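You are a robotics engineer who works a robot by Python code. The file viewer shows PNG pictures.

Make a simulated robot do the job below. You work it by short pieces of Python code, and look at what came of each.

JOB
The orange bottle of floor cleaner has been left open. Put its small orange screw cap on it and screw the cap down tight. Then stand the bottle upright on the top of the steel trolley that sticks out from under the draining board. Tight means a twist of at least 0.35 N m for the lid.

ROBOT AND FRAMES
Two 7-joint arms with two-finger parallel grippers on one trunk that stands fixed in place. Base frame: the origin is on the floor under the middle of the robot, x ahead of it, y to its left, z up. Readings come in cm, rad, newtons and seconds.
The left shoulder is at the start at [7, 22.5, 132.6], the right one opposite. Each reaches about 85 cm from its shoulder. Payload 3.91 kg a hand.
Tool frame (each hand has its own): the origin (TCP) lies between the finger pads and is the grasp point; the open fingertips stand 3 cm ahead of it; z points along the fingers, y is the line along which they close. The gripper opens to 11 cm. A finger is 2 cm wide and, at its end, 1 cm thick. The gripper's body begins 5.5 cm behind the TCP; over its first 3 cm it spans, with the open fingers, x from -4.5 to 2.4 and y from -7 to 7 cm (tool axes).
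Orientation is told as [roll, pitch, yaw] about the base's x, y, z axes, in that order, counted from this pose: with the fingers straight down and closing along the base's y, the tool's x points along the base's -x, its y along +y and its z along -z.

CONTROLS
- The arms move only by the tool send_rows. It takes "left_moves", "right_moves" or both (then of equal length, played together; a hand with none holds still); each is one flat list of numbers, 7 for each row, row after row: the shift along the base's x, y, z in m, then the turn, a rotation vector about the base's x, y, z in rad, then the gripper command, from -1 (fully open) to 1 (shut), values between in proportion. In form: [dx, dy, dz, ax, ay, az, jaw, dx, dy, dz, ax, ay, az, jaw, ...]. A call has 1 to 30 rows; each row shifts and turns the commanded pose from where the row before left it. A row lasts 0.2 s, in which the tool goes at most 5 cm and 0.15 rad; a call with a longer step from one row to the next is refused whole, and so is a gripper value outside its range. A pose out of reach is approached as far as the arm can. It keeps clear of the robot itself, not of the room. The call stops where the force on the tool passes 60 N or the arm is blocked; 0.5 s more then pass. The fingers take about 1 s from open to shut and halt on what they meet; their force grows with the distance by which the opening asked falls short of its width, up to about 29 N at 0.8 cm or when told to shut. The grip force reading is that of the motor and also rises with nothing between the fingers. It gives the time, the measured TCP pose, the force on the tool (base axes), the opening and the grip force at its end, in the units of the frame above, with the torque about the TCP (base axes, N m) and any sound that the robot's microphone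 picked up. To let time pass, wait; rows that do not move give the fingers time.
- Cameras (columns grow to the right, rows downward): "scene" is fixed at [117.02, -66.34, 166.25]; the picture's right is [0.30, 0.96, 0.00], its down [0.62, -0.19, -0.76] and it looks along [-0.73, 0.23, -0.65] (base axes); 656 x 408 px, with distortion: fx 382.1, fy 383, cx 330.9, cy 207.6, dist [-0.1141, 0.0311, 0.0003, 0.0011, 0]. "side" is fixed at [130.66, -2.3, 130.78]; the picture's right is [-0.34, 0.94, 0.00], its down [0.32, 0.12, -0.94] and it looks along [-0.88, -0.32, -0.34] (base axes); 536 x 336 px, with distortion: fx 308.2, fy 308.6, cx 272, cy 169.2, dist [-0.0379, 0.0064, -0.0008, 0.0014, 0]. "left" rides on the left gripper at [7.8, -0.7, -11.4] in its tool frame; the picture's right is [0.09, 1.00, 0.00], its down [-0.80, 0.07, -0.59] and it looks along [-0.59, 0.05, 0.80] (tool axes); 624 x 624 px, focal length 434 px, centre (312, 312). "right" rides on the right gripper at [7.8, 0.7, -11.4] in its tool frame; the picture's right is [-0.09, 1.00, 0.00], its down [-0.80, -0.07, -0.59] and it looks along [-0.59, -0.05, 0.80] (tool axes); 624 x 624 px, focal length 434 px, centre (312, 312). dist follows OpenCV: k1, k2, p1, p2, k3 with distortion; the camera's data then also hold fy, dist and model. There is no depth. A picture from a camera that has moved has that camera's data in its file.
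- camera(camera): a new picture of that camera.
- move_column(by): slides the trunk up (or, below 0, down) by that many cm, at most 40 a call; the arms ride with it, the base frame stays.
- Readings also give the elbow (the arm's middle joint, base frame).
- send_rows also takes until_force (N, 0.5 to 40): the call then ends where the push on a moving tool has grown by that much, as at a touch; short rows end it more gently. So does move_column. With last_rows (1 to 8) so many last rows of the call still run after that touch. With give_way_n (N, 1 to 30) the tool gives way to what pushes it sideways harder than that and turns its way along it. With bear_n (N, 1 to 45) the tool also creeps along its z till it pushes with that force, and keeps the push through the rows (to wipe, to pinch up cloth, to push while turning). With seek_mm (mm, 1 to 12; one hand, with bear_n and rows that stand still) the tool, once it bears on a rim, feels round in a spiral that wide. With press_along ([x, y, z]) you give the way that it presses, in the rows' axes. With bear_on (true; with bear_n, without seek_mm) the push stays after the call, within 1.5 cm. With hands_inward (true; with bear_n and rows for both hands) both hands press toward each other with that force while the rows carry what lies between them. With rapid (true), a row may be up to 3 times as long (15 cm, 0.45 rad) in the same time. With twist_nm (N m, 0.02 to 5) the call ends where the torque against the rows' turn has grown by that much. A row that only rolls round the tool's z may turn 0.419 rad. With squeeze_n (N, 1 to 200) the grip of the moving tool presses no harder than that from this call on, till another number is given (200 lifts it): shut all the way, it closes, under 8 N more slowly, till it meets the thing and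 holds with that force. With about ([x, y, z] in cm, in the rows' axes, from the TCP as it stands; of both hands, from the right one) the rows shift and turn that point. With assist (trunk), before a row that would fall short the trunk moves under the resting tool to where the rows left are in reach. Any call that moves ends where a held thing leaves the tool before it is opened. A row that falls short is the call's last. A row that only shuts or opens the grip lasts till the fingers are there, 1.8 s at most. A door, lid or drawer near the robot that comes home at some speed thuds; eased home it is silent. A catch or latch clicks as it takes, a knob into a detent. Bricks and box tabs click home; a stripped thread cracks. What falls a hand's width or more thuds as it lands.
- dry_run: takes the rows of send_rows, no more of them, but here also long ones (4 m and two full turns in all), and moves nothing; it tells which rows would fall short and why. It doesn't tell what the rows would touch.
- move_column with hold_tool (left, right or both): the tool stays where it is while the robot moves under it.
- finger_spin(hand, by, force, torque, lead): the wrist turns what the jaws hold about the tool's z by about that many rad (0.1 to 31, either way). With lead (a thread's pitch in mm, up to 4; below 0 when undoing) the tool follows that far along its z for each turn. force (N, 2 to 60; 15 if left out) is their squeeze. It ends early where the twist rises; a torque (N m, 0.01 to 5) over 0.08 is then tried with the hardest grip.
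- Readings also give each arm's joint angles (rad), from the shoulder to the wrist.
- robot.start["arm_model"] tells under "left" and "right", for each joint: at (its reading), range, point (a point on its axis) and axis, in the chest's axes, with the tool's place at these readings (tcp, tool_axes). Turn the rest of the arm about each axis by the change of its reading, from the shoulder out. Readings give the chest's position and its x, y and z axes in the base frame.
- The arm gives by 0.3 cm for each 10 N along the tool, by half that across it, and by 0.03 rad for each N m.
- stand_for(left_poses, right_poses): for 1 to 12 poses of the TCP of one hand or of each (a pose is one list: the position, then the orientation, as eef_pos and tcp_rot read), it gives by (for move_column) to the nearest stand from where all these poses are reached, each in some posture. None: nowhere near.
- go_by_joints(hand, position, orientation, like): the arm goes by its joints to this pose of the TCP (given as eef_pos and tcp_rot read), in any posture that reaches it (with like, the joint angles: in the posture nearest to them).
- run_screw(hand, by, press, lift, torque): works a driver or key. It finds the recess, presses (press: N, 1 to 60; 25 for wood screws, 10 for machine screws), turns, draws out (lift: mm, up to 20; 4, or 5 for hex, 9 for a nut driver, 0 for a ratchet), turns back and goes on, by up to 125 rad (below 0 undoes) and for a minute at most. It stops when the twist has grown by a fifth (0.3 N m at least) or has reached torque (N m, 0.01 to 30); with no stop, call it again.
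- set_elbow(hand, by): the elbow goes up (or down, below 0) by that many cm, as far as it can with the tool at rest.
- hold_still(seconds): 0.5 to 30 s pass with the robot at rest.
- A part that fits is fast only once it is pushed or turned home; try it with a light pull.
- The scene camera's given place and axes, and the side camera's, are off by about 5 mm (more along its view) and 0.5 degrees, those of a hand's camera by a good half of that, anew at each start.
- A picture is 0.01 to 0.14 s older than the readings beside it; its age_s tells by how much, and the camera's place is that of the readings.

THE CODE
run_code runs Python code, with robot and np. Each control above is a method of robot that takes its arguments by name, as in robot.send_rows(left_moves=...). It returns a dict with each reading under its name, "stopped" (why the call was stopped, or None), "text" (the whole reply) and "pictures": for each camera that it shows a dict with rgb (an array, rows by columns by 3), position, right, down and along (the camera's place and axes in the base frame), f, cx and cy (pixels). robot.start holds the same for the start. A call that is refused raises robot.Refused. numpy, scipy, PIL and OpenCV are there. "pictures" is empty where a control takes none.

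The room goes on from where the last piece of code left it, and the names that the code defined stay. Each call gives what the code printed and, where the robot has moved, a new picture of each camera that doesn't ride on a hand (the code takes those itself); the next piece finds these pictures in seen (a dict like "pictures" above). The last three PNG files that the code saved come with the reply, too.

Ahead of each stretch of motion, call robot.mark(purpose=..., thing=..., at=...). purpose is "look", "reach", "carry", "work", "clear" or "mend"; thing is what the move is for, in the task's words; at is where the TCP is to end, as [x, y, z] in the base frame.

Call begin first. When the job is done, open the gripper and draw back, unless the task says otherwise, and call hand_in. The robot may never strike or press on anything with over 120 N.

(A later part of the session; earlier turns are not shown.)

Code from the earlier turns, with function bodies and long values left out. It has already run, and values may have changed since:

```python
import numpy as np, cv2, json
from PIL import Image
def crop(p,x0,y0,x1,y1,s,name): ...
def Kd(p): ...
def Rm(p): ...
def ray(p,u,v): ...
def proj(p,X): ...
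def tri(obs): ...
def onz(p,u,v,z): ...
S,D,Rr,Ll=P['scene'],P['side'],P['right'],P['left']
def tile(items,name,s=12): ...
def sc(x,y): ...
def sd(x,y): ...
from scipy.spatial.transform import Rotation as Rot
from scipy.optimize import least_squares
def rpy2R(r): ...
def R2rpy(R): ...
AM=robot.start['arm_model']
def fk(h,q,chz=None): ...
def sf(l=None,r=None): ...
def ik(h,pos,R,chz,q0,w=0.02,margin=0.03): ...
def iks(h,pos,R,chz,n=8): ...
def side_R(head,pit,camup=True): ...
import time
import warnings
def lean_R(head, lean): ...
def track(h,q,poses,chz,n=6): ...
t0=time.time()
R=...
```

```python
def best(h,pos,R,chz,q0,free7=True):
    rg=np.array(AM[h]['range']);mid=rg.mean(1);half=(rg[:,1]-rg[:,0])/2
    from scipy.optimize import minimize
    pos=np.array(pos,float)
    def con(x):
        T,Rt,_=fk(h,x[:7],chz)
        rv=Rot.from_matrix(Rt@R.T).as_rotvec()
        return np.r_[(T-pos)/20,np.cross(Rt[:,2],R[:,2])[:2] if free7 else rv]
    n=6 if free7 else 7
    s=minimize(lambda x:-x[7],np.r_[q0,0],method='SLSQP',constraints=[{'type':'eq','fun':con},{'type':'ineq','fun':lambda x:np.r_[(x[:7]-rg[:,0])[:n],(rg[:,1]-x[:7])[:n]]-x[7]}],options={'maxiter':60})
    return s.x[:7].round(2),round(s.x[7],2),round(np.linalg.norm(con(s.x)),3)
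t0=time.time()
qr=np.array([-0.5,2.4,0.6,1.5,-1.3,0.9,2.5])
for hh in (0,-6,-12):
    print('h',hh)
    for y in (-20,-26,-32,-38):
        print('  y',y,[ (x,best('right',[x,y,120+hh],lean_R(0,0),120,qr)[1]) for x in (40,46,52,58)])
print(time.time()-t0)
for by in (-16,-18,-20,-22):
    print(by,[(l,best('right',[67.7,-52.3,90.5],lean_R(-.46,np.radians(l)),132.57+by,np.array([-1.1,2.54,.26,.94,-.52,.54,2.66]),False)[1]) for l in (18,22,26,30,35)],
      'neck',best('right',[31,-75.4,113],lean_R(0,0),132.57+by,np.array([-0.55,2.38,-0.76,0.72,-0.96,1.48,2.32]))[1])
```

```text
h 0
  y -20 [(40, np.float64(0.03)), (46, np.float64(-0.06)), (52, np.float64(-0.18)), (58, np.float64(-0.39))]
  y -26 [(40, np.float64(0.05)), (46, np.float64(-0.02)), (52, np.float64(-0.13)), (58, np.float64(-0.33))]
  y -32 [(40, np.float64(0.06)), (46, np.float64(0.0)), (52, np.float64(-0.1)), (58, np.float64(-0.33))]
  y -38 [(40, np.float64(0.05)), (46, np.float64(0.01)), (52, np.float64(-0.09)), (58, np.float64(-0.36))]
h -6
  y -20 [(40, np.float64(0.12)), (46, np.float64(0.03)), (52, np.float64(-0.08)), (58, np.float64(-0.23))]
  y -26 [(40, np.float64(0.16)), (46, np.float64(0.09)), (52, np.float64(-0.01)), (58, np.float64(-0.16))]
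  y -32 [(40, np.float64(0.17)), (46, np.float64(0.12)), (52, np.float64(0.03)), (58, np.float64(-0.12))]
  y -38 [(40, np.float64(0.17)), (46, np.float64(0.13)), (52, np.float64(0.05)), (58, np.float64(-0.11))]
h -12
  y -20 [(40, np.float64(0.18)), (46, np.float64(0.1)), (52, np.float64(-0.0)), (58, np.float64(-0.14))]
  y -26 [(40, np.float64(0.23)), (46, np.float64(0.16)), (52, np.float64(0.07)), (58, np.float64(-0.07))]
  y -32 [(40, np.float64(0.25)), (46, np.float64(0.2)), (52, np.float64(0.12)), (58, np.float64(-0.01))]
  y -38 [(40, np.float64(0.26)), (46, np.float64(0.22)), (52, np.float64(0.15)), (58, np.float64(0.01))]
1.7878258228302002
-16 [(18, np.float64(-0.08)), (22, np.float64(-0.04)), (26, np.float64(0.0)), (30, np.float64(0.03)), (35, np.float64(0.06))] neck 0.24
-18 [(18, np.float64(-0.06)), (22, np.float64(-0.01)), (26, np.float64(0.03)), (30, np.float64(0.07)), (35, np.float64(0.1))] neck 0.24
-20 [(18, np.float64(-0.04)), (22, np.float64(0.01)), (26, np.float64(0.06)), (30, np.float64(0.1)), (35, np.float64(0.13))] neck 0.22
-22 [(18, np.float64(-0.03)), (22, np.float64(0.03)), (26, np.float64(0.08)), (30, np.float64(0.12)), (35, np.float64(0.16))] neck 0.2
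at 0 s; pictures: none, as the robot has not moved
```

```python
from scipy.interpolate import PchipInterpolator
from scipy.spatial.transform import Slerp
st=dict(robot.start)
def upd(o):
    st.update({k:v for k,v in o.items() if k!='pictures'});return o
def pose(h): return np.array(st[h+'_eef_pos'],float),rpy2R(st[h+'_tcp_rot'])
def jaw(w): return float(np.clip(1-2*w/11.0,-1,1))
JAW={'left':-1.,'right':-1.}
def mkpath(start,wps,j0,v=4.0,w=0.13,n=None,ramp=2.5):
    # smooth path through waypoints (pos,R,jaw); returns rows
    Ps=[start[0]]+[np.array(x[0],float) for x in wps];Rs=[start[1]]+[x[1] for x in wps];Js=[j0]+[x[2] for x in wps]
    d=[max(np.linalg.norm(Ps[i+1]-Ps[i])/v,np.linalg.norm(Rot.from_matrix(Rs[i+1]@Rs[i].T).as_rotvec())/w,0.3) for i in range(len(wps))]
    s=np.r_[0,np.cumsum(d)]
    fp=PchipInterpolator(s,np.array(Ps)) if len(wps)>1 else (lambda t:Ps[0]+(Ps[1]-Ps[0])*t/s[-1])
    fr=Slerp(s,Rot.from_matrix(np.array(Rs)))
    N=n or int(np.ceil(s[-1]+min(ramp,s[-1]+1)))
    while True:
        k=np.arange(N)+.5;sp=np.minimum(1,np.minimum(k,N-k)/ramp);t=np.r_[0,np.cumsum(sp)];t=np.clip(t/t[-1]*s[-1],0,s[-1])
        pp=np.array([fp(x) for x in t]);rr=fr(t);jj=np.interp(t,s,Js)
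        rows=np.c_[np.diff(pp,axis=0)/100,(rr[1:]*rr[:-1].inv()).as_rotvec(),jj[1:]]
        if np.linalg.norm(rows[:,:3],axis=1).max()<=0.0495 and np.linalg.norm(rows[:,3:6],axis=1).max()<=0.149: return rows
        N+=1
def flat(r): return [float(x) for x in np.asarray(r).ravel()]
def show(o):
    upd(o)
    print('t',o.get('t'),'stopped:',o.get('stopped'))
    for h in ('left','right'):
        print(h,o.get(h+'_eef_pos'),o.get(h+'_tcp_rot'),'F',o.get(h+'_ft_force'),'T',o.get(h+'_torque'),'open',o.get(h+'_opening'),'gf',o.get(h+'_grasp_force'),'q',o.get(h+'_joint angles'))
    extra=[l for l in o['text'].split('\n') if not l.startswith(('left_','right_','t:','chest axes','trunk travel'))]
    print('\n'.join(extra))
LEAN=np.radians(28);Rcap=lean_R(-.46,LEAN)
cap0=np.array([67.8,-52.3,89.4])
g=cap0+[0,0,-0.8]-2.5*Rcap[:,2]
pre=g-7*Rcap[:,2]
print(g,pre)
robot.mark(purpose='reach',thing='small orange screw cap',at=[float(x) for x in g])
show(robot.move_column(by=-20))
rows=mkpath(pose('right'),[(pre,Rcap,jaw(7))],-1)
print(len(rows));print(robot.dry_run(right_moves=flat(rows))['text'])
rows2=mkpath((pre,Rcap),[(g,Rcap,jaw(7))],jaw(7))
print(robot.dry_run(right_moves=flat(np.r_[rows,rows2]))['text'])
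```

```text
[ 66.74832208 -51.77894747  90.80736898] [ 63.80362392 -50.32000039  96.98800213]
t 3.0 stopped: None
left [44.08, -4.15, 112.33] [0.002, 0.001, 0.002] F [0.3, -0.2, 0.0] T [0.0, -0.01, -0.02] open 11.02 gf 0.1 q [2.806, -0.094, -2.347, 1.567, -0.539, 1.225, -2.871]
right [30.04, -32.64, 114.42] [0.001, 0.002, 0.0] F [0.4, 0.8, -0.5] T [0.02, 0.02, -0.04] open 11.01 gf 0.2 q [0.34, 2.52, 0.225, 2.155, -1.461, 1.089, 2.162]
chest position: [0.2, -0.23, 112.74]
13
every row is in reach
every row is in reach
at 3 s; pictures: scene, side
```

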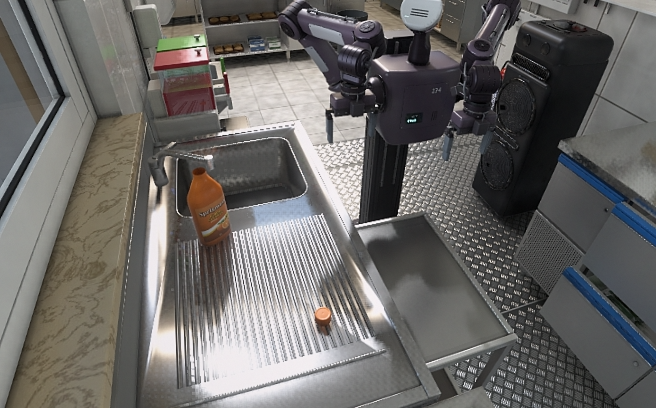

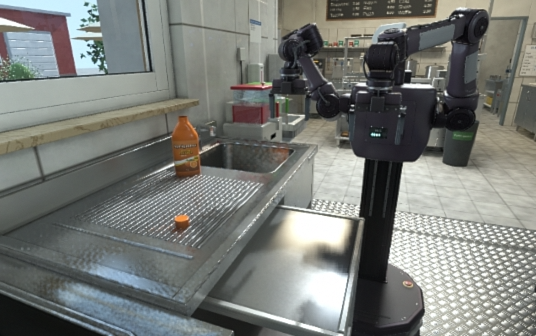

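```python
def cam(n): return robot.camera(camera=n)['pictures'][n]
def save(p,name): Image.fromarray(np.asarray(p['rgb']).astype(np.uint8)).save(name)
R1=cam('right');L1=cam('left');pose1=pose('right')
o=robot.send_rows(right_moves=flat(rows));show(o);JAW['right']=jaw(7)
R2=cam('right');pose2=pose('right')
Image.fromarray(np.hstack([R1['rgb'],R2['rgb']]).astype(np.uint8)).save('a.png')
print(proj(R1,cap0),proj(R2,cap0))
```

```text
t 6.7 stopped: None
left [44.12, -4.27, 112.26] [0.002, 0.001, 0.002] F [0.9, 0.1, 0.0] T [-0.01, 0.0, 0.01] open 11.02 gf 0.0 q [2.812, -0.089, -2.346, 1.573, -0.541, 1.227, -2.871]
right [63.84, -50.07, 97.12] [0.0, -0.491, -0.459] F [1.4, 0.0, 0.0] T [-0.02, -0.04, 0.01] open 6.99 gf 0.1 q [-0.789, 2.374, 0.4, 1.272, -0.826, 0.29, 2.512]
right joints allow a turn about the tool's z of: [0.698, -5.76]
chest position: [0.41, -0.08, 112.52]
[[188.44911976 435.69913572]] [[308.34680619 195.78315835]]
at 7 s; pictures: scene, side, a.png
```

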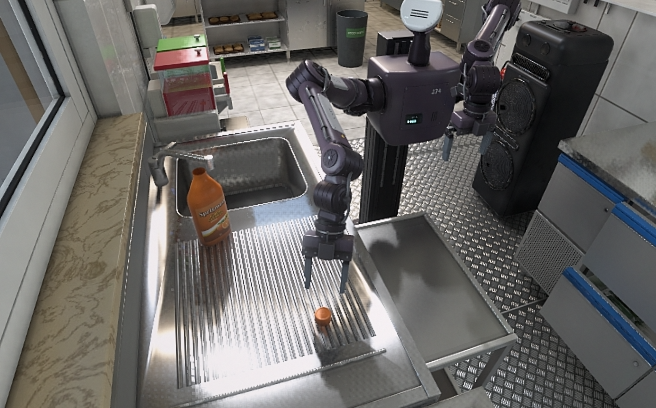

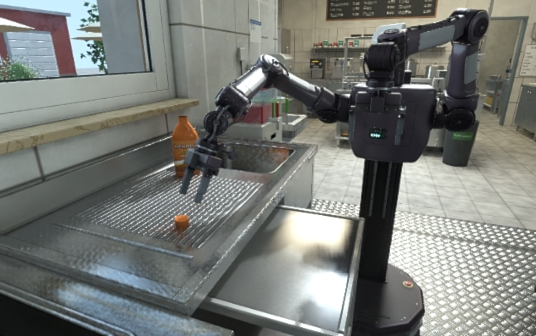

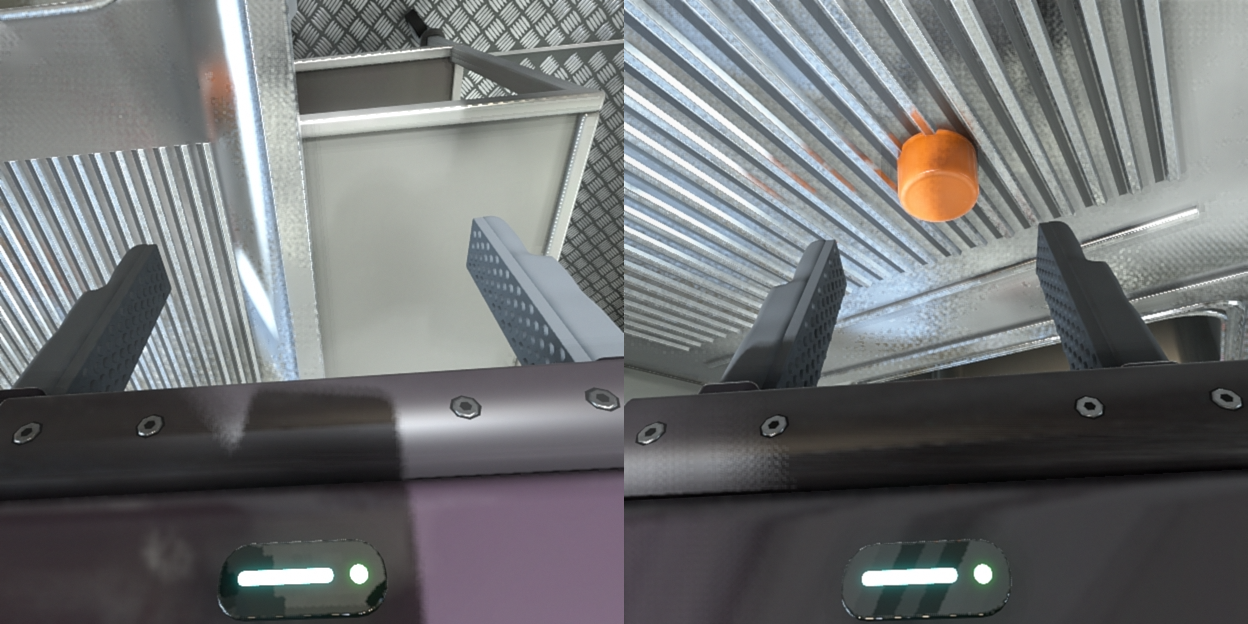

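```python
def overlay(p,box,s,curves=(),pts=(),name=None):
    x0,y0,x1,y1=box
    im=np.array(Image.fromarray(np.asarray(p['rgb']).astype(np.uint8)).crop(box).resize(((x1-x0)*s,(y1-y0)*s),Image.BICUBIC)).copy()
    for c in curves:
        uv=(proj(p,c)+.5-[x0,y0])*s
        for u,v in uv[::2]: cv2.circle(im,(int(round(u)),int(round(v))),1,(0,0,255),-1)
    for X in pts:
        u,v=((proj(p,X)+.5-[x0,y0])*s)[0];cv2.drawMarker(im,(int(round(u)),int(round(v))),(0,255,0),cv2.MARKER_CROSS,12,1)
    if name:Image.fromarray(im).save(name)
    return im
def circ(c,r,R=np.eye(3),n=120):
    a=np.linspace(0,2*np.pi,n,endpoint=False);return np.array(c)+r*(np.outer(np.cos(a),R[:,0])+np.outer(np.sin(a),R[:,1]))
def tips(ps,w): return [ps[0]+ps[1]@np.array([x,y*w/2,3.]) for x in(-1,1) for y in(-1,1)]
overlay(R2,(170,110,470,310),4,[circ(cap0,1.9),circ(cap0-[0,0,2.4],1.9)],tips(pose2,6.99),'a.png')
overlay(R1,(110,200,530,320),3,[],tips(pose1,11.01),'b.png')
for p,ps in((R1,pose1),(R2,pose2)):
    print(ps[1].T@(p['position']-ps[0]),(Rm(p)@ps[1]).round(3))
```

```text
[  7.73264456   0.58131427 -11.31398169] [[-0.087  0.996 -0.001]
 [-0.8   -0.071 -0.596]
 [-0.594 -0.051  0.803]]
[  7.61465679   0.68231479 -11.40810451] [[-0.087  0.996  0.002]
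 [-0.801 -0.069 -0.595]
 [-0.592 -0.054  0.804]]
at 7 s; pictures: a.png, b.png
```

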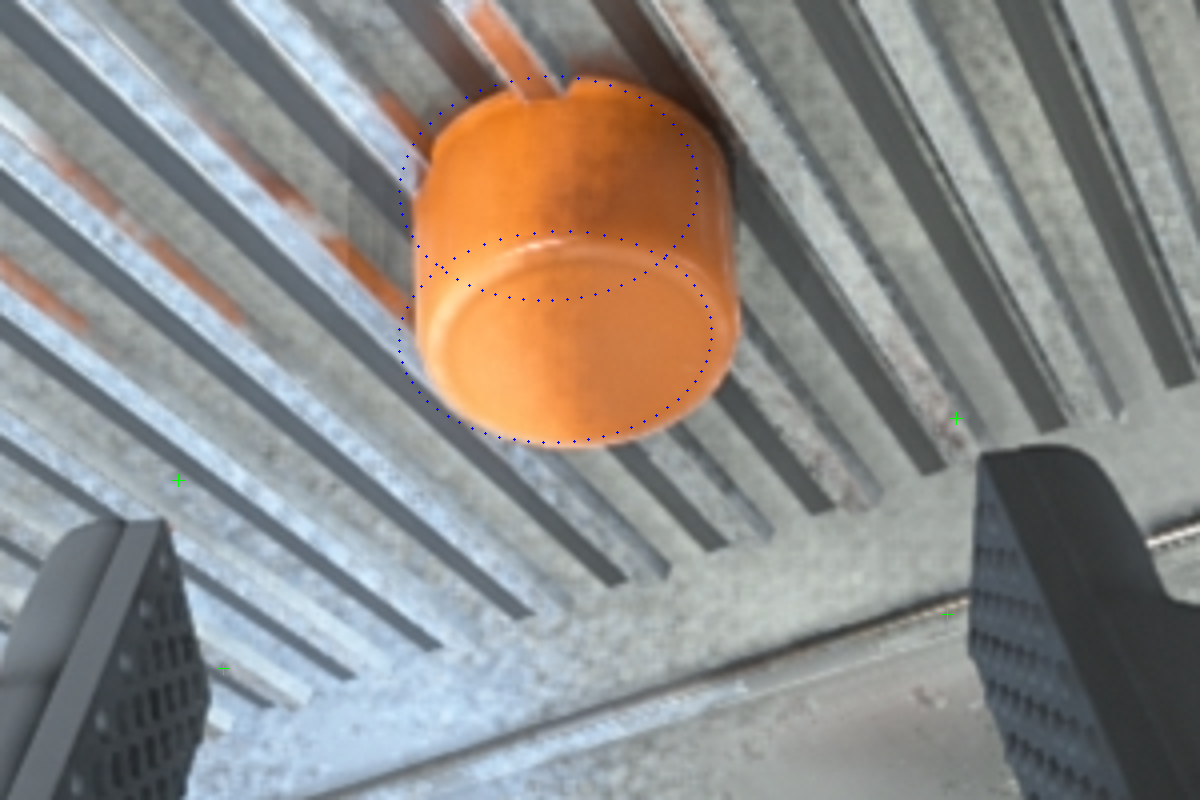

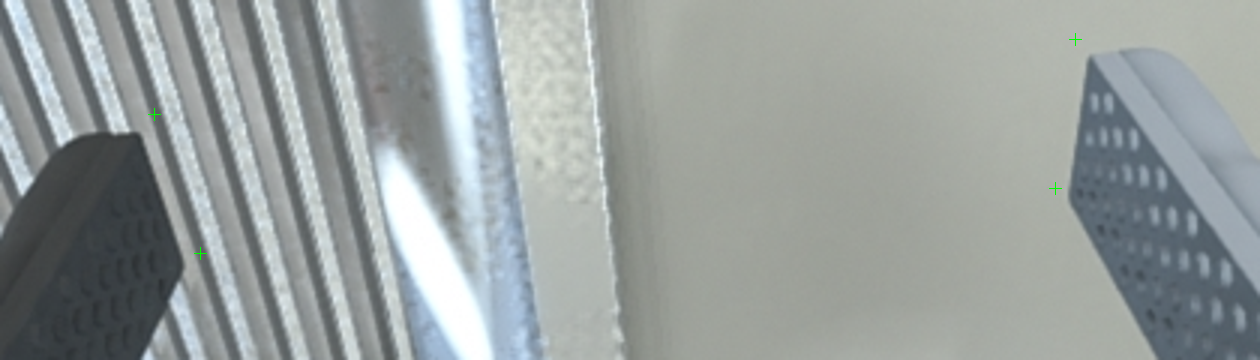

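```python
S2,D2=seen['scene'],seen['side']
def tipsout(ps,w): return [ps[0]+ps[1]@np.array([0,y*(w/2+.5),3.]) for y in(-1,1)]
a=overlay(S2,(295,265,365,335),9,[circ(cap0,1.9,n=40),circ(cap0-[0,0,2.4],1.9,n=40)],tipsout(pose2,7))
b=overlay(D2,(160,170,230,240),9,[circ(cap0,1.9,n=40),circ(cap0-[0,0,2.4],1.9,n=40)],tipsout(pose2,7))
Image.fromarray(np.hstack([a,b])).save('a.png')
def omask(p,thr=0.38):
    im=np.asarray(p['rgb']).astype(np.float32)
    return (im[...,0]-im[...,2])/(im[...,0]+10)
def contour(p,seed,thr=0.33,s=4,box=None):
    m=omask(p);m=cv2.resize(m,None,fx=s,fy=s,interpolation=cv2.INTER_CUBIC)>thr
    n,lab=cv2.connectedComponents(m.astype(np.uint8));l=lab[int(seed[1]*s),int(seed[0]*s)]
    c=max(cv2.findContours((lab==l).astype(np.uint8),cv2.RETR_EXTERNAL,cv2.CHAIN_APPROX_NONE)[0],key=len)[:,0]
    return (c+.5)/s-.5
def sd_hull(pts,uv):
    h=cv2.convexHull(uv.astype(np.float32))
    return np.array([cv2.pointPolygonTest(h,(float(x),float(y)),True) for x,y in pts])
def capmodel(c,r,H,R=np.eye(3),b=0.2):
    z=R[:,2]
    return np.r_[circ(c,r-b,R,60),circ(c-z*b*.3,r-b*.3,R,60),circ(c-z*b,r,R,60),circ(c-z*H,r,R,60)]
c2=contour(R2,(313,185))[::8];c1=contour(Rr,(217,332))[::4]
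def f(x): return np.r_[sd_hull(c2,proj(R2,capmodel(x[:3],x[3],x[4]))),sd_hull(c1,proj(Rr,capmodel(x[:3],x[3],x[4])))]
s=least_squares(f,np.r_[cap0,1.9,2.4],loss='soft_l1',f_scale=.5,diff_step=None,x_scale=1,jac=lambda x:np.array([(f(x+e*.01)-f(x-e*.01))/.02 for e in np.eye(5)]).T);print(s.x.round(2),np.median(abs(s.fun)))
capfit=s.x
overlay(R2,(230,110,400,240),5,[capmodel(s.x[:3],s.x[3],s.x[4])],[],'b.png');
```

```text
[ 67.94 -52.1   89.44   2.03   2.66] 0.9294008779518239
at 7 s; pictures: a.png, b.png
```

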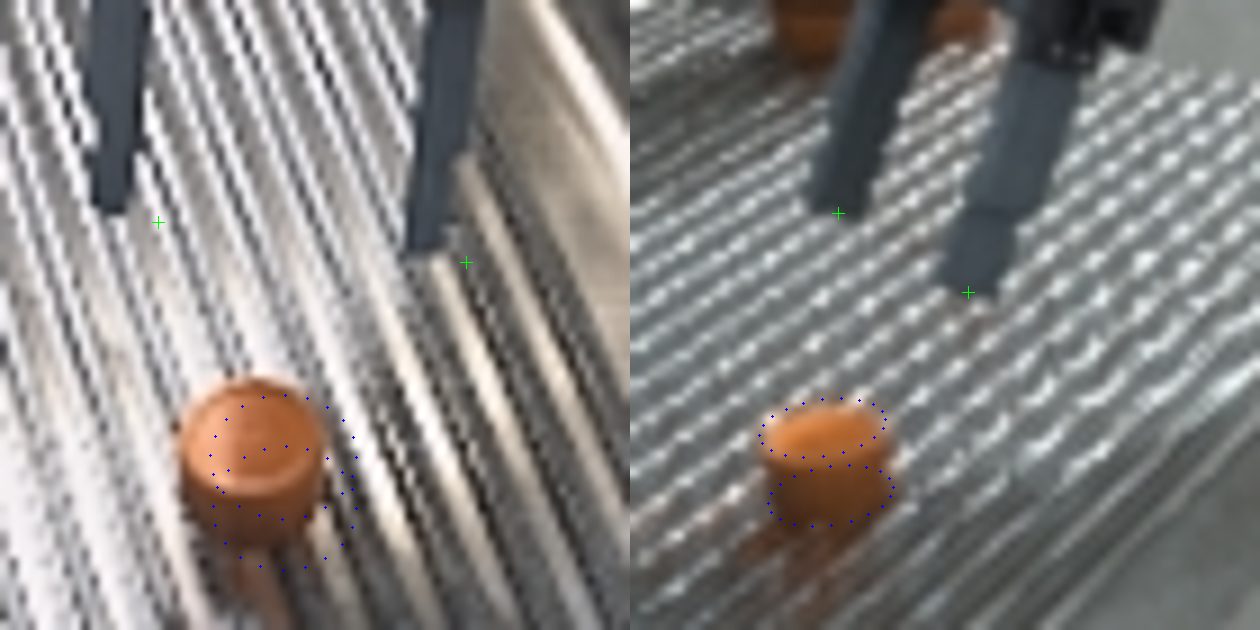

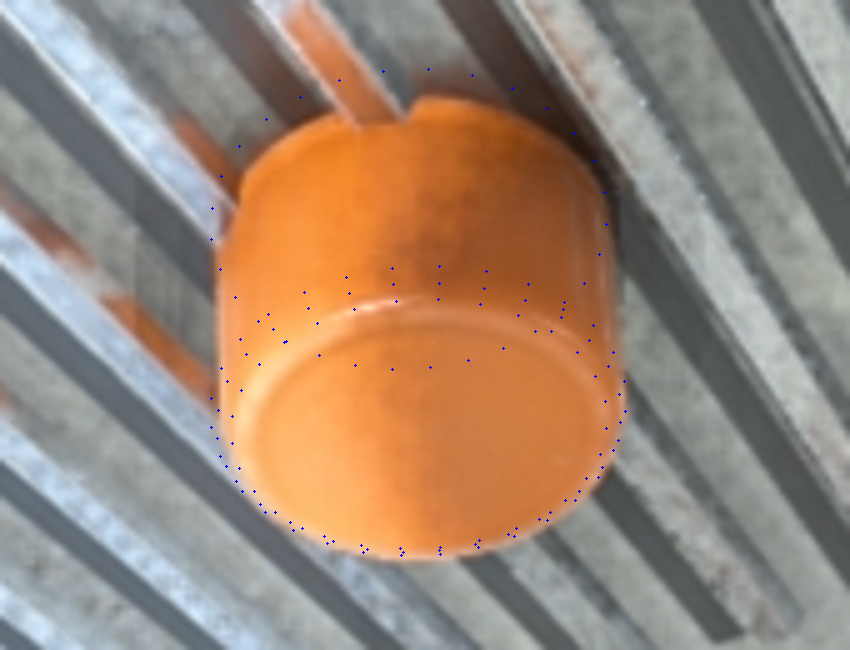

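```python
cap0=np.array([67.9,-52.05,89.25])
g=cap0+[0,0,-0.8]-2.5*Rcap[:,2]
robot.mark(purpose='reach',thing='small orange screw cap',at=[float(x) for x in g])
rows=mkpath(pose('right'),[(g,Rcap,jaw(5.8))],jaw(7),v=2.2)
o=robot.send_rows(right_moves=flat(rows));show(o)
R3=cam('right');pose3=pose('right')
overlay(R3,(170,130,470,350),4,[capmodel(cap0,1.98,2.35)],tips(pose3,st['right_opening']),'a.png')
print(g,pose3[0])
```

```text
t 8.4 stopped: None
left [44.11, -4.28, 112.27] [0.002, 0.001, 0.002] F [-0.2, -0.2, 0.1] T [0.05, 0.03, -0.03] open 11.02 gf 0.1 q [2.813, -0.089, -2.344, 1.573, -0.541, 1.227, -2.869]
right [67.04, -51.58, 90.71] [-0.002, -0.483, -0.461] F [0.5, 0.0, -0.6] T [-0.02, 0.0, -0.01] open 5.81 gf 0.1 q [-1.04, 2.426, 0.44, 1.073, -0.695, 0.318, 2.527]
right joints allow a turn about the tool's z of: [0.524, -5.76]
chest position: [0.44, -0.09, 112.52]
[ 66.84832208 -51.52894747  90.65736898] [ 67.04 -51.58  90.71]
at 8 s; pictures: scene, side, a.png
```

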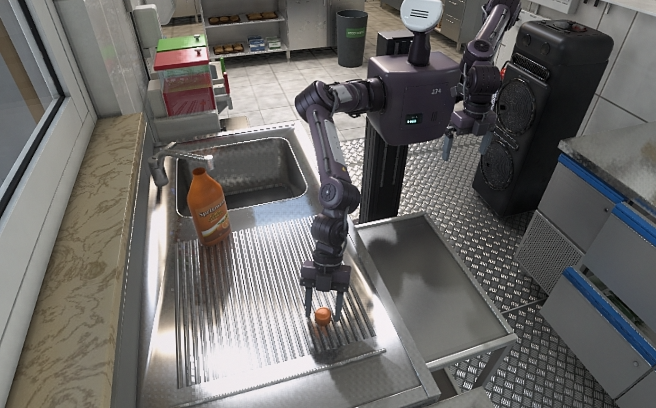

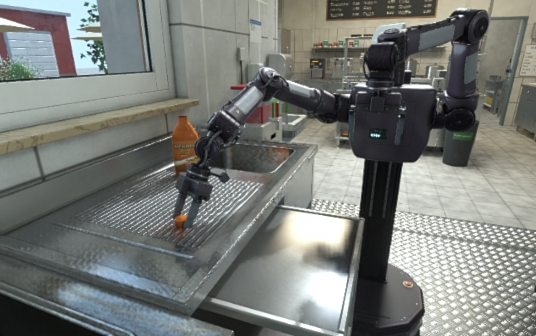

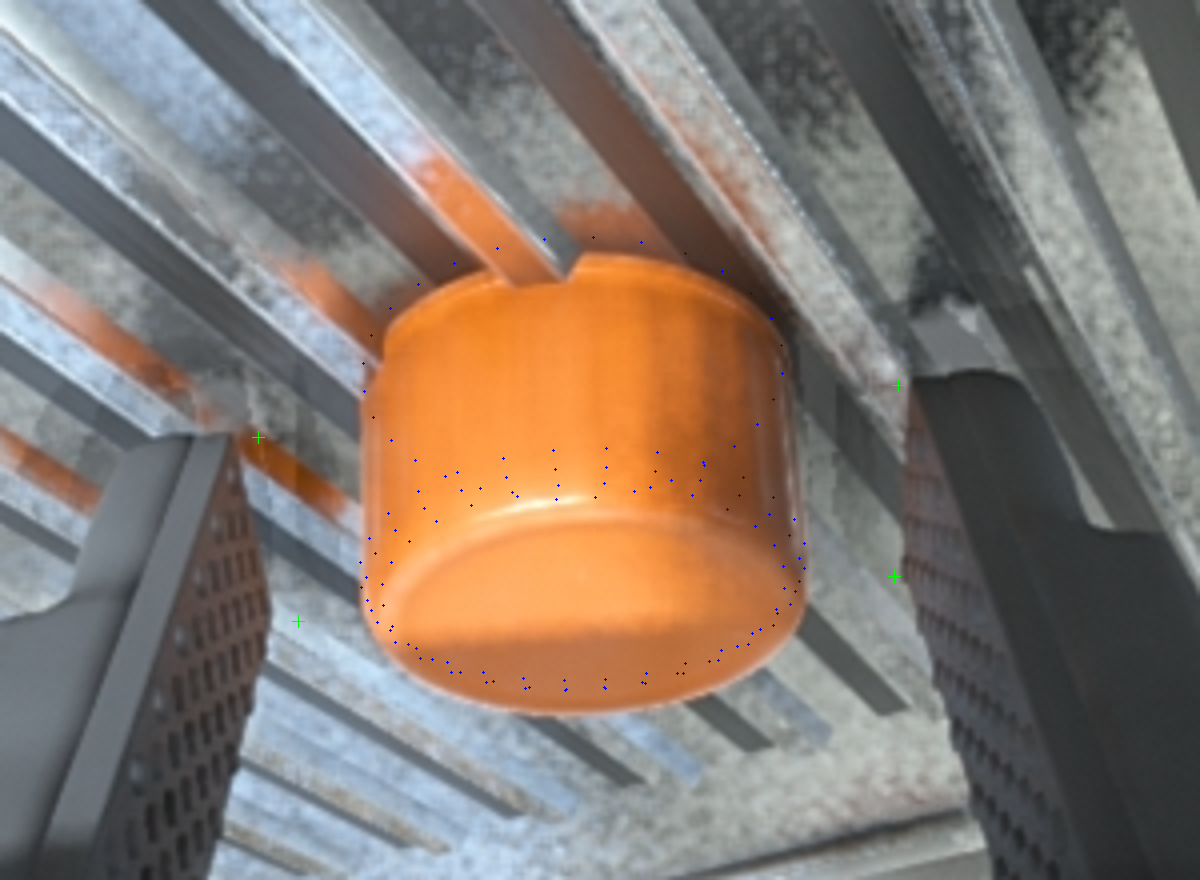

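```python
o=robot.send_rows(right_moves=[0,0,0,0,0,0,1.0]);show(o);JAW['right']=1
R4=cam('right');pose4=pose('right')
overlay(R4,(170,130,470,350),4,[],[],'a.png')
for p,ps in((R3,pose3),(R4,pose4)):
    print(ps[1].T@(p['position']-ps[0]),(Rm(p)@ps[1]).round(3))
```

```text
t 9.5 stopped: None
left [44.12, -4.29, 112.25] [0.002, 0.001, 0.002] F [0.0, -0.6, -0.6] T [0.03, -0.01, -0.03] open 11.02 gf 0.1 q [2.812, -0.089, -2.346, 1.573, -0.541, 1.227, -2.869]
right [67.07, -51.69, 90.6] [0.0, -0.488, -0.46] F [0.6, 0.1, 0.2] T [-0.02, -0.01, 0.01] open 3.84 gf 28.8 q [-1.04, 2.421, 0.44, 1.077, -0.691, 0.311, 2.525]
right joints allow a turn about the tool's z of: [0.524, -5.76]
chest position: [0.44, -0.1, 112.52]
[  7.99381168   0.57796989 -11.34102401] [[-0.089  0.996  0.   ]
 [-0.801 -0.072 -0.594]
 [-0.592 -0.053  0.804]]
[  7.87299425   0.63083597 -11.47022701] [[-0.089  0.996  0.   ]
 [-0.801 -0.071 -0.594]
 [-0.592 -0.053  0.804]]
at 10 s; pictures: scene, side, a.png
```

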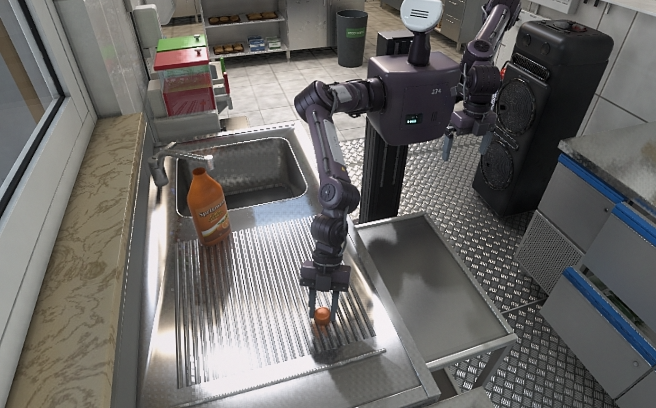

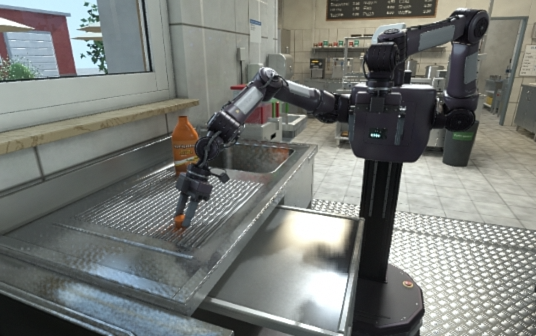

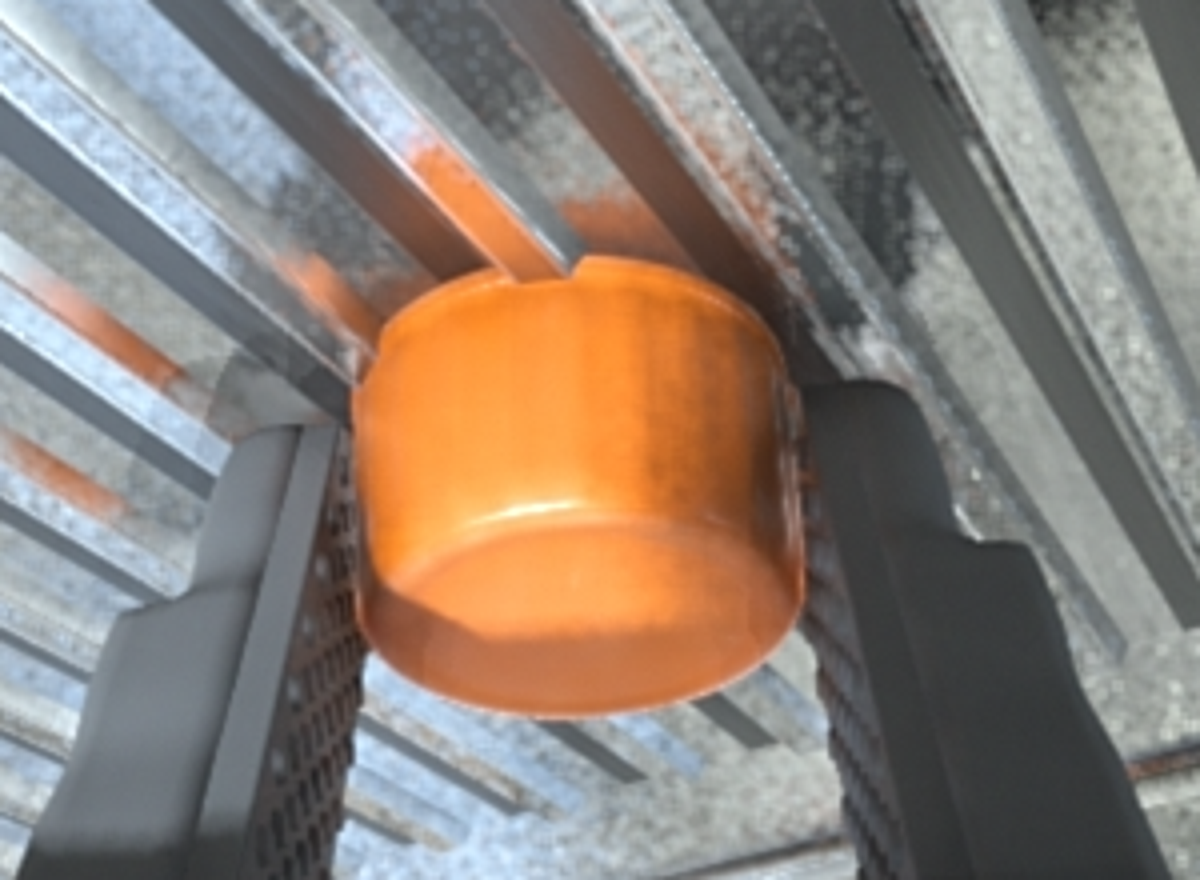

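```python
m1,e=tri([(S,sc(313,250)[0]+4.5,sc(313,250)[1]+1.3),(D,*sd(328,165))]);print(m1,e)
LEAN=0.487
HD=-1.1;Rb=lean_R(HD,LEAN)
off_tool=Rcap.T@(cap0-[0,0,2.35]-np.array([67.0,-51.6,90.65]));print('cap bottom in tool',off_tool)
hov=m1+[0,0,4.0]-Rb@off_tool
p0,_=pose('right')
rows=mkpath(pose('right'),[(p0+[-1.5,.3,6],lean_R(-.47,LEAN),1),([52,-60,112],lean_R(-.72,LEAN),1),([39,-69,118.8],lean_R(-.98,LEAN),1),(hov,Rb,1)],1,v=3.8)
print(hov,len(rows))
seat=m1+[0,0,-1.5]-Rb@off_tool
r2=mkpath((hov,Rb),[(seat,Rb,1),(m1+[0,0,2.2],lean_R(HD,0),1)],1)
d=robot.dry_run(right_moves=flat(np.r_[rows,r2]));print(d['text'])
if 'every row is in reach' in d['text']:
    robot.mark(purpose='carry',thing='small orange screw cap',at=[float(x) for x in seat])
    o=robot.send_rows(right_moves=flat(rows));show(o)
    R5=cam('right');pose5=pose('right');save(R5,'a.png');print(proj(R5,m1))
```

```text
[ 32.47 -74.25 110.71] [0.29, 0.29]
cap bottom in tool [ 8.72075394e-01 -3.67032762e-03  3.78344698e+00]
[ 32.01973081 -73.35723764 118.46169735] 17
every row is in reach
t 13.3 stopped: None
left [44.17, -4.29, 112.22] [0.002, 0.001, 0.002] F [-0.2, 0.6, -0.4] T [0.04, 0.01, 0.0] open 11.02 gf 0.0 q [2.806, -0.091, -2.349, 1.567, -0.538, 1.227, -2.873]
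right [31.89, -73.3, 118.49] [-0.006, -0.485, -1.099] F [-0.3, 0.4, -0.8] T [0.03, 0.01, 0.01] open 3.84 gf 28.7 q [0.206, 2.377, -0.389, 1.211, -1.314, 0.492, 2.267]
right joints allow a turn about the tool's z of: [0.698, -5.411]
chest position: [0.33, -0.36, 112.49]
[[309.48835906 147.03899724]]
at 13 s; pictures: scene, side, a.png
```

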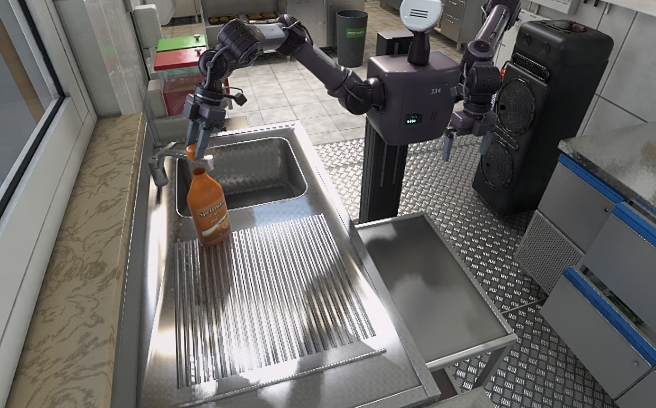

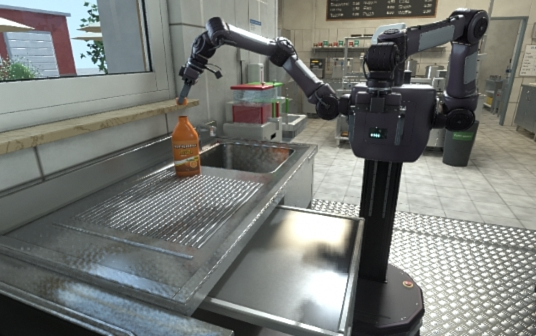

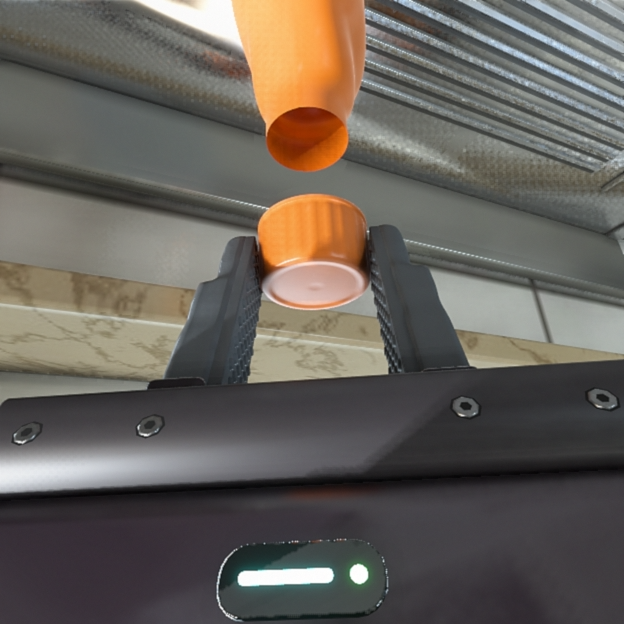

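```python
S5,D5=seen['scene'],seen['side']
overlay(R5,(230,80,400,320),5,[],[],'a.png')
a=overlay(S5,(170,130,226,190),14);b=overlay(D5,(160,85,208,130),18)
Image.fromarray(a).save('b.png');Image.fromarray(b).save('c.png')
```

```text
at 13 s; pictures: a.png, b.png, c.png
```

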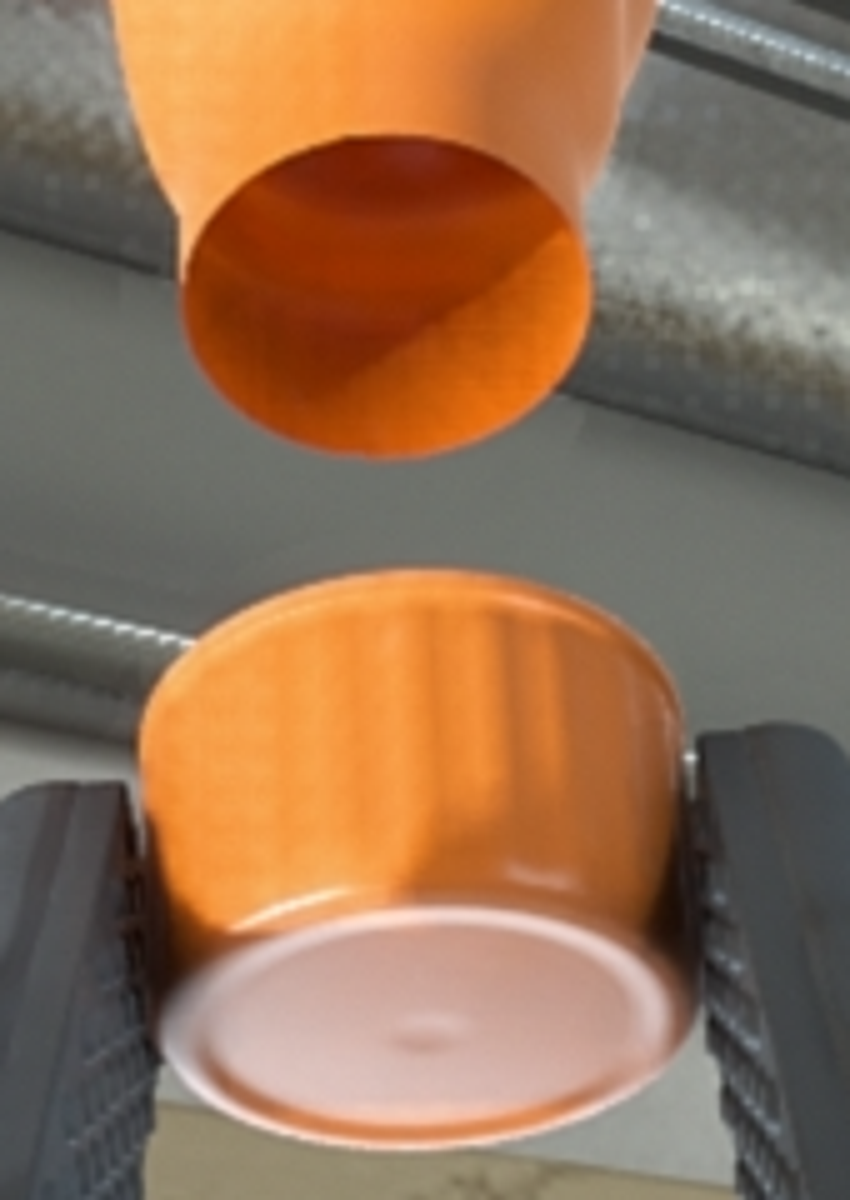

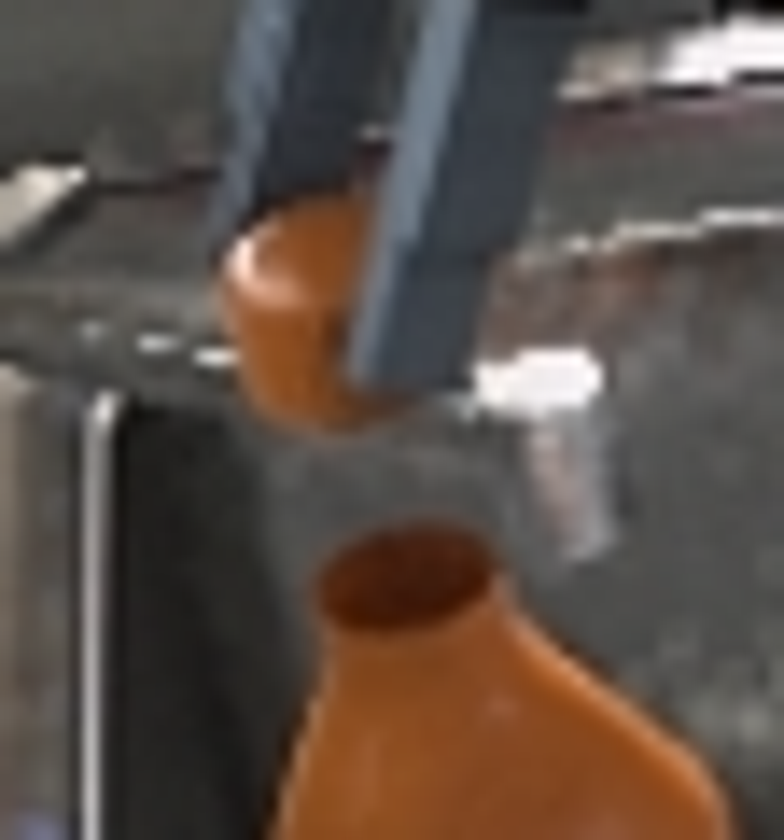

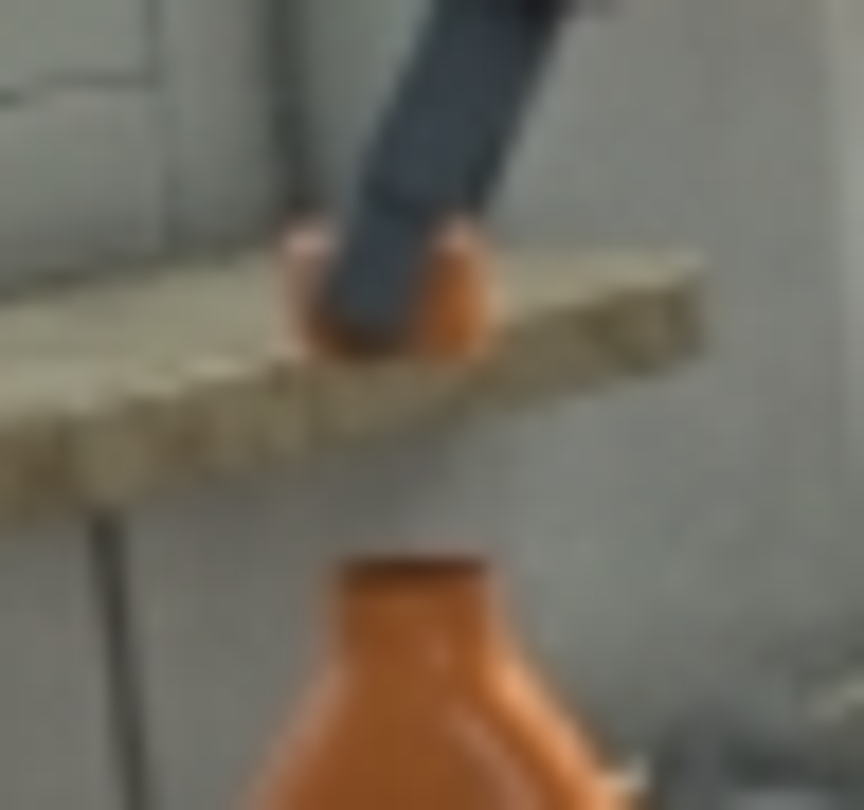

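```python
from scipy.ndimage import map_coordinates, gaussian_filter
def edges(p,uv,nrm,rad=4,sig=0.6):
    im=gaussian_filter(np.asarray(p['rgb']).astype(float),(sig,sig,0))
    t=np.arange(-rad,rad+.01,.1);out=[];stg=[]
    for a,n in zip(uv,nrm):
        xy=a+np.outer(t,n)
        v=np.stack([map_coordinates(im[...,c],[xy[:,1],xy[:,0]],order=1) for c in range(3)],1)
        gr=np.linalg.norm(gaussian_filter(np.gradient(v,axis=0),(4,0)),axis=1);i=gr.argmax();out.append(xy[i]);stg.append(gr[i])
    return np.array(out),np.array(stg)
def hullpts(uv,n=100):
    h=cv2.convexHull(uv.astype(np.float32))[:,0].astype(float);h=np.r_[h,h[:1]]
    s=np.r_[0,np.cumsum(np.linalg.norm(np.diff(h,axis=0),axis=1))];t=np.linspace(0,s[-1],n,endpoint=False)
    q=np.c_[np.interp(t,s,h[:,0]),np.interp(t,s,h[:,1])];tg=np.roll(q,-1,0)-np.roll(q,1,0);tg/=np.linalg.norm(tg,axis=1)[:,None]
    return q,np.c_[tg[:,1],-tg[:,0]]
def fit(p,model,x0,rads=(6,3,2),keep=None):
    x=np.array(x0,float)
    for rad in rads:
        q,nr=hullpts(proj(p,model(x)));e,sg=edges(p,q,nr,rad)
        k=sg>0.3*np.median(sg)
        if keep is not None:k&=keep(q)
        e=e[k]
        f=lambda y:sd_hull(e,proj(p,model(y)))
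        s=least_squares(f,x,loss='soft_l1',f_scale=.3,jac=lambda y:np.array([(f(y+d*.005)-f(y-d*.005))/.01 for d in np.eye(len(y))]).T);x=s.x
    return x,round(float(np.median(abs(s.fun))),2)
ct0=pose5[0]+pose5[1]@off_tool+[0,0,2.35]
RC=1.97
def capm(c,H,b=.22):
    c=np.array(c);return np.r_[circ(c,RC-b),circ(c-[0,0,b*.3],RC-b*.3),circ(c-[0,0,b],RC),circ(c-[0,0,H-.12],RC),circ(c-[0,0,H],RC-.07)]
xc,e=fit(R5,lambda x:capm(x[:3],x[3]),np.r_[ct0,2.4],rads=(9,5,2.5,2));print('cap',xc.round(2),e,'prior',ct0.round(2))
for rn in (1.55,1.6,1.65,1.7,1.75):
    m0=onz(R5,307,139,110.7)
    xm,e=fit(R5,lambda x:circ(x,rn),m0,rads=(6,3,2));print(rn,'mouth',xm.round(2),e,'mouth-capbottom',(xm-xc[:3]+[0,0,xc[3]]).round(2))
xm,e=fit(R5,lambda x:circ(x,1.65),m0)
overlay(R5,(230,80,400,320),5,[capm(xc[:3],xc[3]),circ(xm,1.65)],[],'a.png');
```

```text
cap [ 32.2  -73.77 117.62   2.3 ] 0.6 prior [ 32.32 -74.2  117.09]
1.55 mouth [ 31.9  -73.18 111.69] 0.1 mouth-capbottom [-0.3   0.58 -3.64]
1.6 mouth [ 32.06 -73.54 111.27] 0.11 mouth-capbottom [-0.14  0.23 -4.06]
1.65 mouth [ 32.22 -73.9  110.84] 0.11 mouth-capbottom [ 0.02 -0.13 -4.48]
1.7 mouth [ 32.37 -74.25 110.42] 0.11 mouth-capbottom [ 0.17 -0.48 -4.91]
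1.75 mouth [ 32.53 -74.61 110.  ] 0.11 mouth-capbottom [ 0.33 -0.84 -5.33]
at 13 s; pictures: a.png
```

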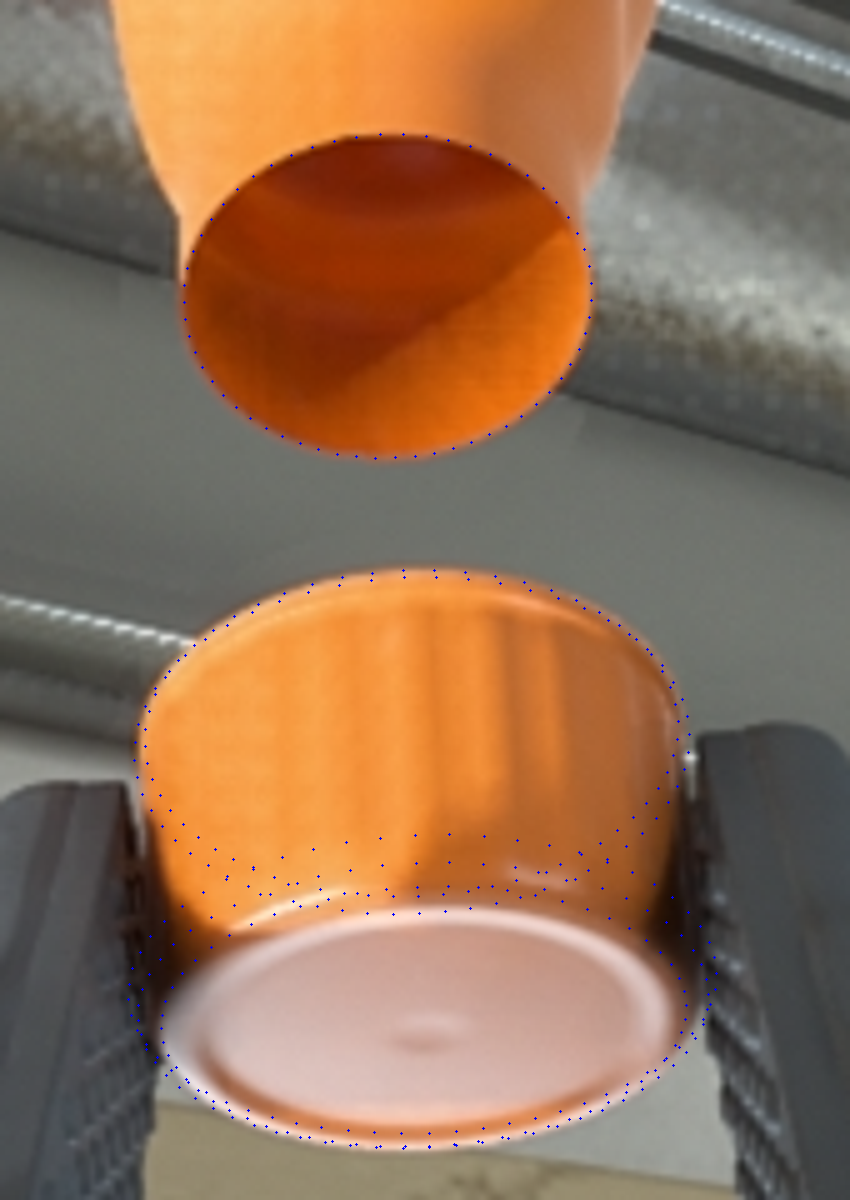

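```python
def capm2(c,H,r0,r1,b):
    c=np.array(c);return np.r_[circ(c,r1-b),circ(c-[0,0,b*.3],r1-b*.3),circ(c-[0,0,b],r1),circ(c-[0,0,H-.12],r0),circ(c-[0,0,H],r0-.07)]
# cap shape from the free view R3 (scale fixed by the larger radius 1.97)
x3,e=fit(R3,lambda x:capm2(x[:3],x[3],1.97,x[4],x[5]),np.r_[67.9,-52.05,89.4,2.35,1.95,.25],rads=(7,3,2),keep=lambda q:~((q[:,0]>285)&(q[:,0]<317)&(q[:,1]<215))&~((q[:,0]<272)&(q[:,1]<232)));print(x3.round(2),e)
xc,e=fit(R5,lambda x:capm2(x[:3],x[3],1.97,x3[4],x3[5]),np.r_[32.25,-73.9,117.5,2.35],rads=(5,2.5,1.5),keep=lambda q:(q[:,1]<235)|(q[:,1]>292));print('cap',xc.round(2),e)
print('cap top in camera',(Rm(R3)@(x3[:3]-R3['position'])).round(2),(Rm(R5)@(xc[:3]-R5['position'])).round(2))
def shifted(p,du,dv):
    q=dict(p);q['cx']=p['cx']+du;q['cy']=p['cy']+dv;return q
def avgcam(n,k=6):
    ps=[cam(n) for i in range(k)];q=dict(ps[0]);q['rgb']=np.mean([p['rgb'] for p in ps],0);return q
S5,D5=avgcam('scene'),avgcam('side')
ims=[]
for rn in (1.6,1.65):
    xm,e=fit(R5,lambda x:circ(x,rn),onz(R5,307,139,111));print(rn,xm.round(2),(xm-xc[:3]+[0,0,xc[3]]).round(2))
    us=np.array([170+408/14-.5,130+576/14-.5])-proj(S5,xm)[0];ud=np.array([160+414/18-.5,85+564/18-.5])-proj(D5,xm)[0];print(us,ud)
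    cm=[circ(xc[:3]-[0,0,.15],1.9,n=60),circ(xc[:3]-[0,0,xc[3]],1.95,n=60),circ(xm,rn,n=60)]
    ims.append(np.hstack([overlay(shifted(S5,*us),(178,138,214,178),14,cm),overlay(shifted(D5,*ud),(168,90,198,125),16,cm)]))
Image.fromarray(np.vstack(ims)).save('a.png')
```

```text
[ 6.746e+01 -5.177e+01  8.976e+01  2.300e+00  1.860e+00  7.000e-02] 0.32
cap [ 32.29 -73.99 117.52   2.41] 0.11
cap top in camera [ 0.15 -0.96 14.72] [ 0.08 -0.87 14.81]
1.6 [ 32.06 -73.54 111.27] [-0.23  0.45 -3.85]
[-6.34267117  0.69413469] [-2.37005204  1.95065549]
1.65 [ 32.22 -73.9  110.84] [-0.08  0.09 -4.27]
[-5.30717017 -1.2568262 ] [-1.44273861  0.8265251 ]
at 13 s; pictures: a.png
```

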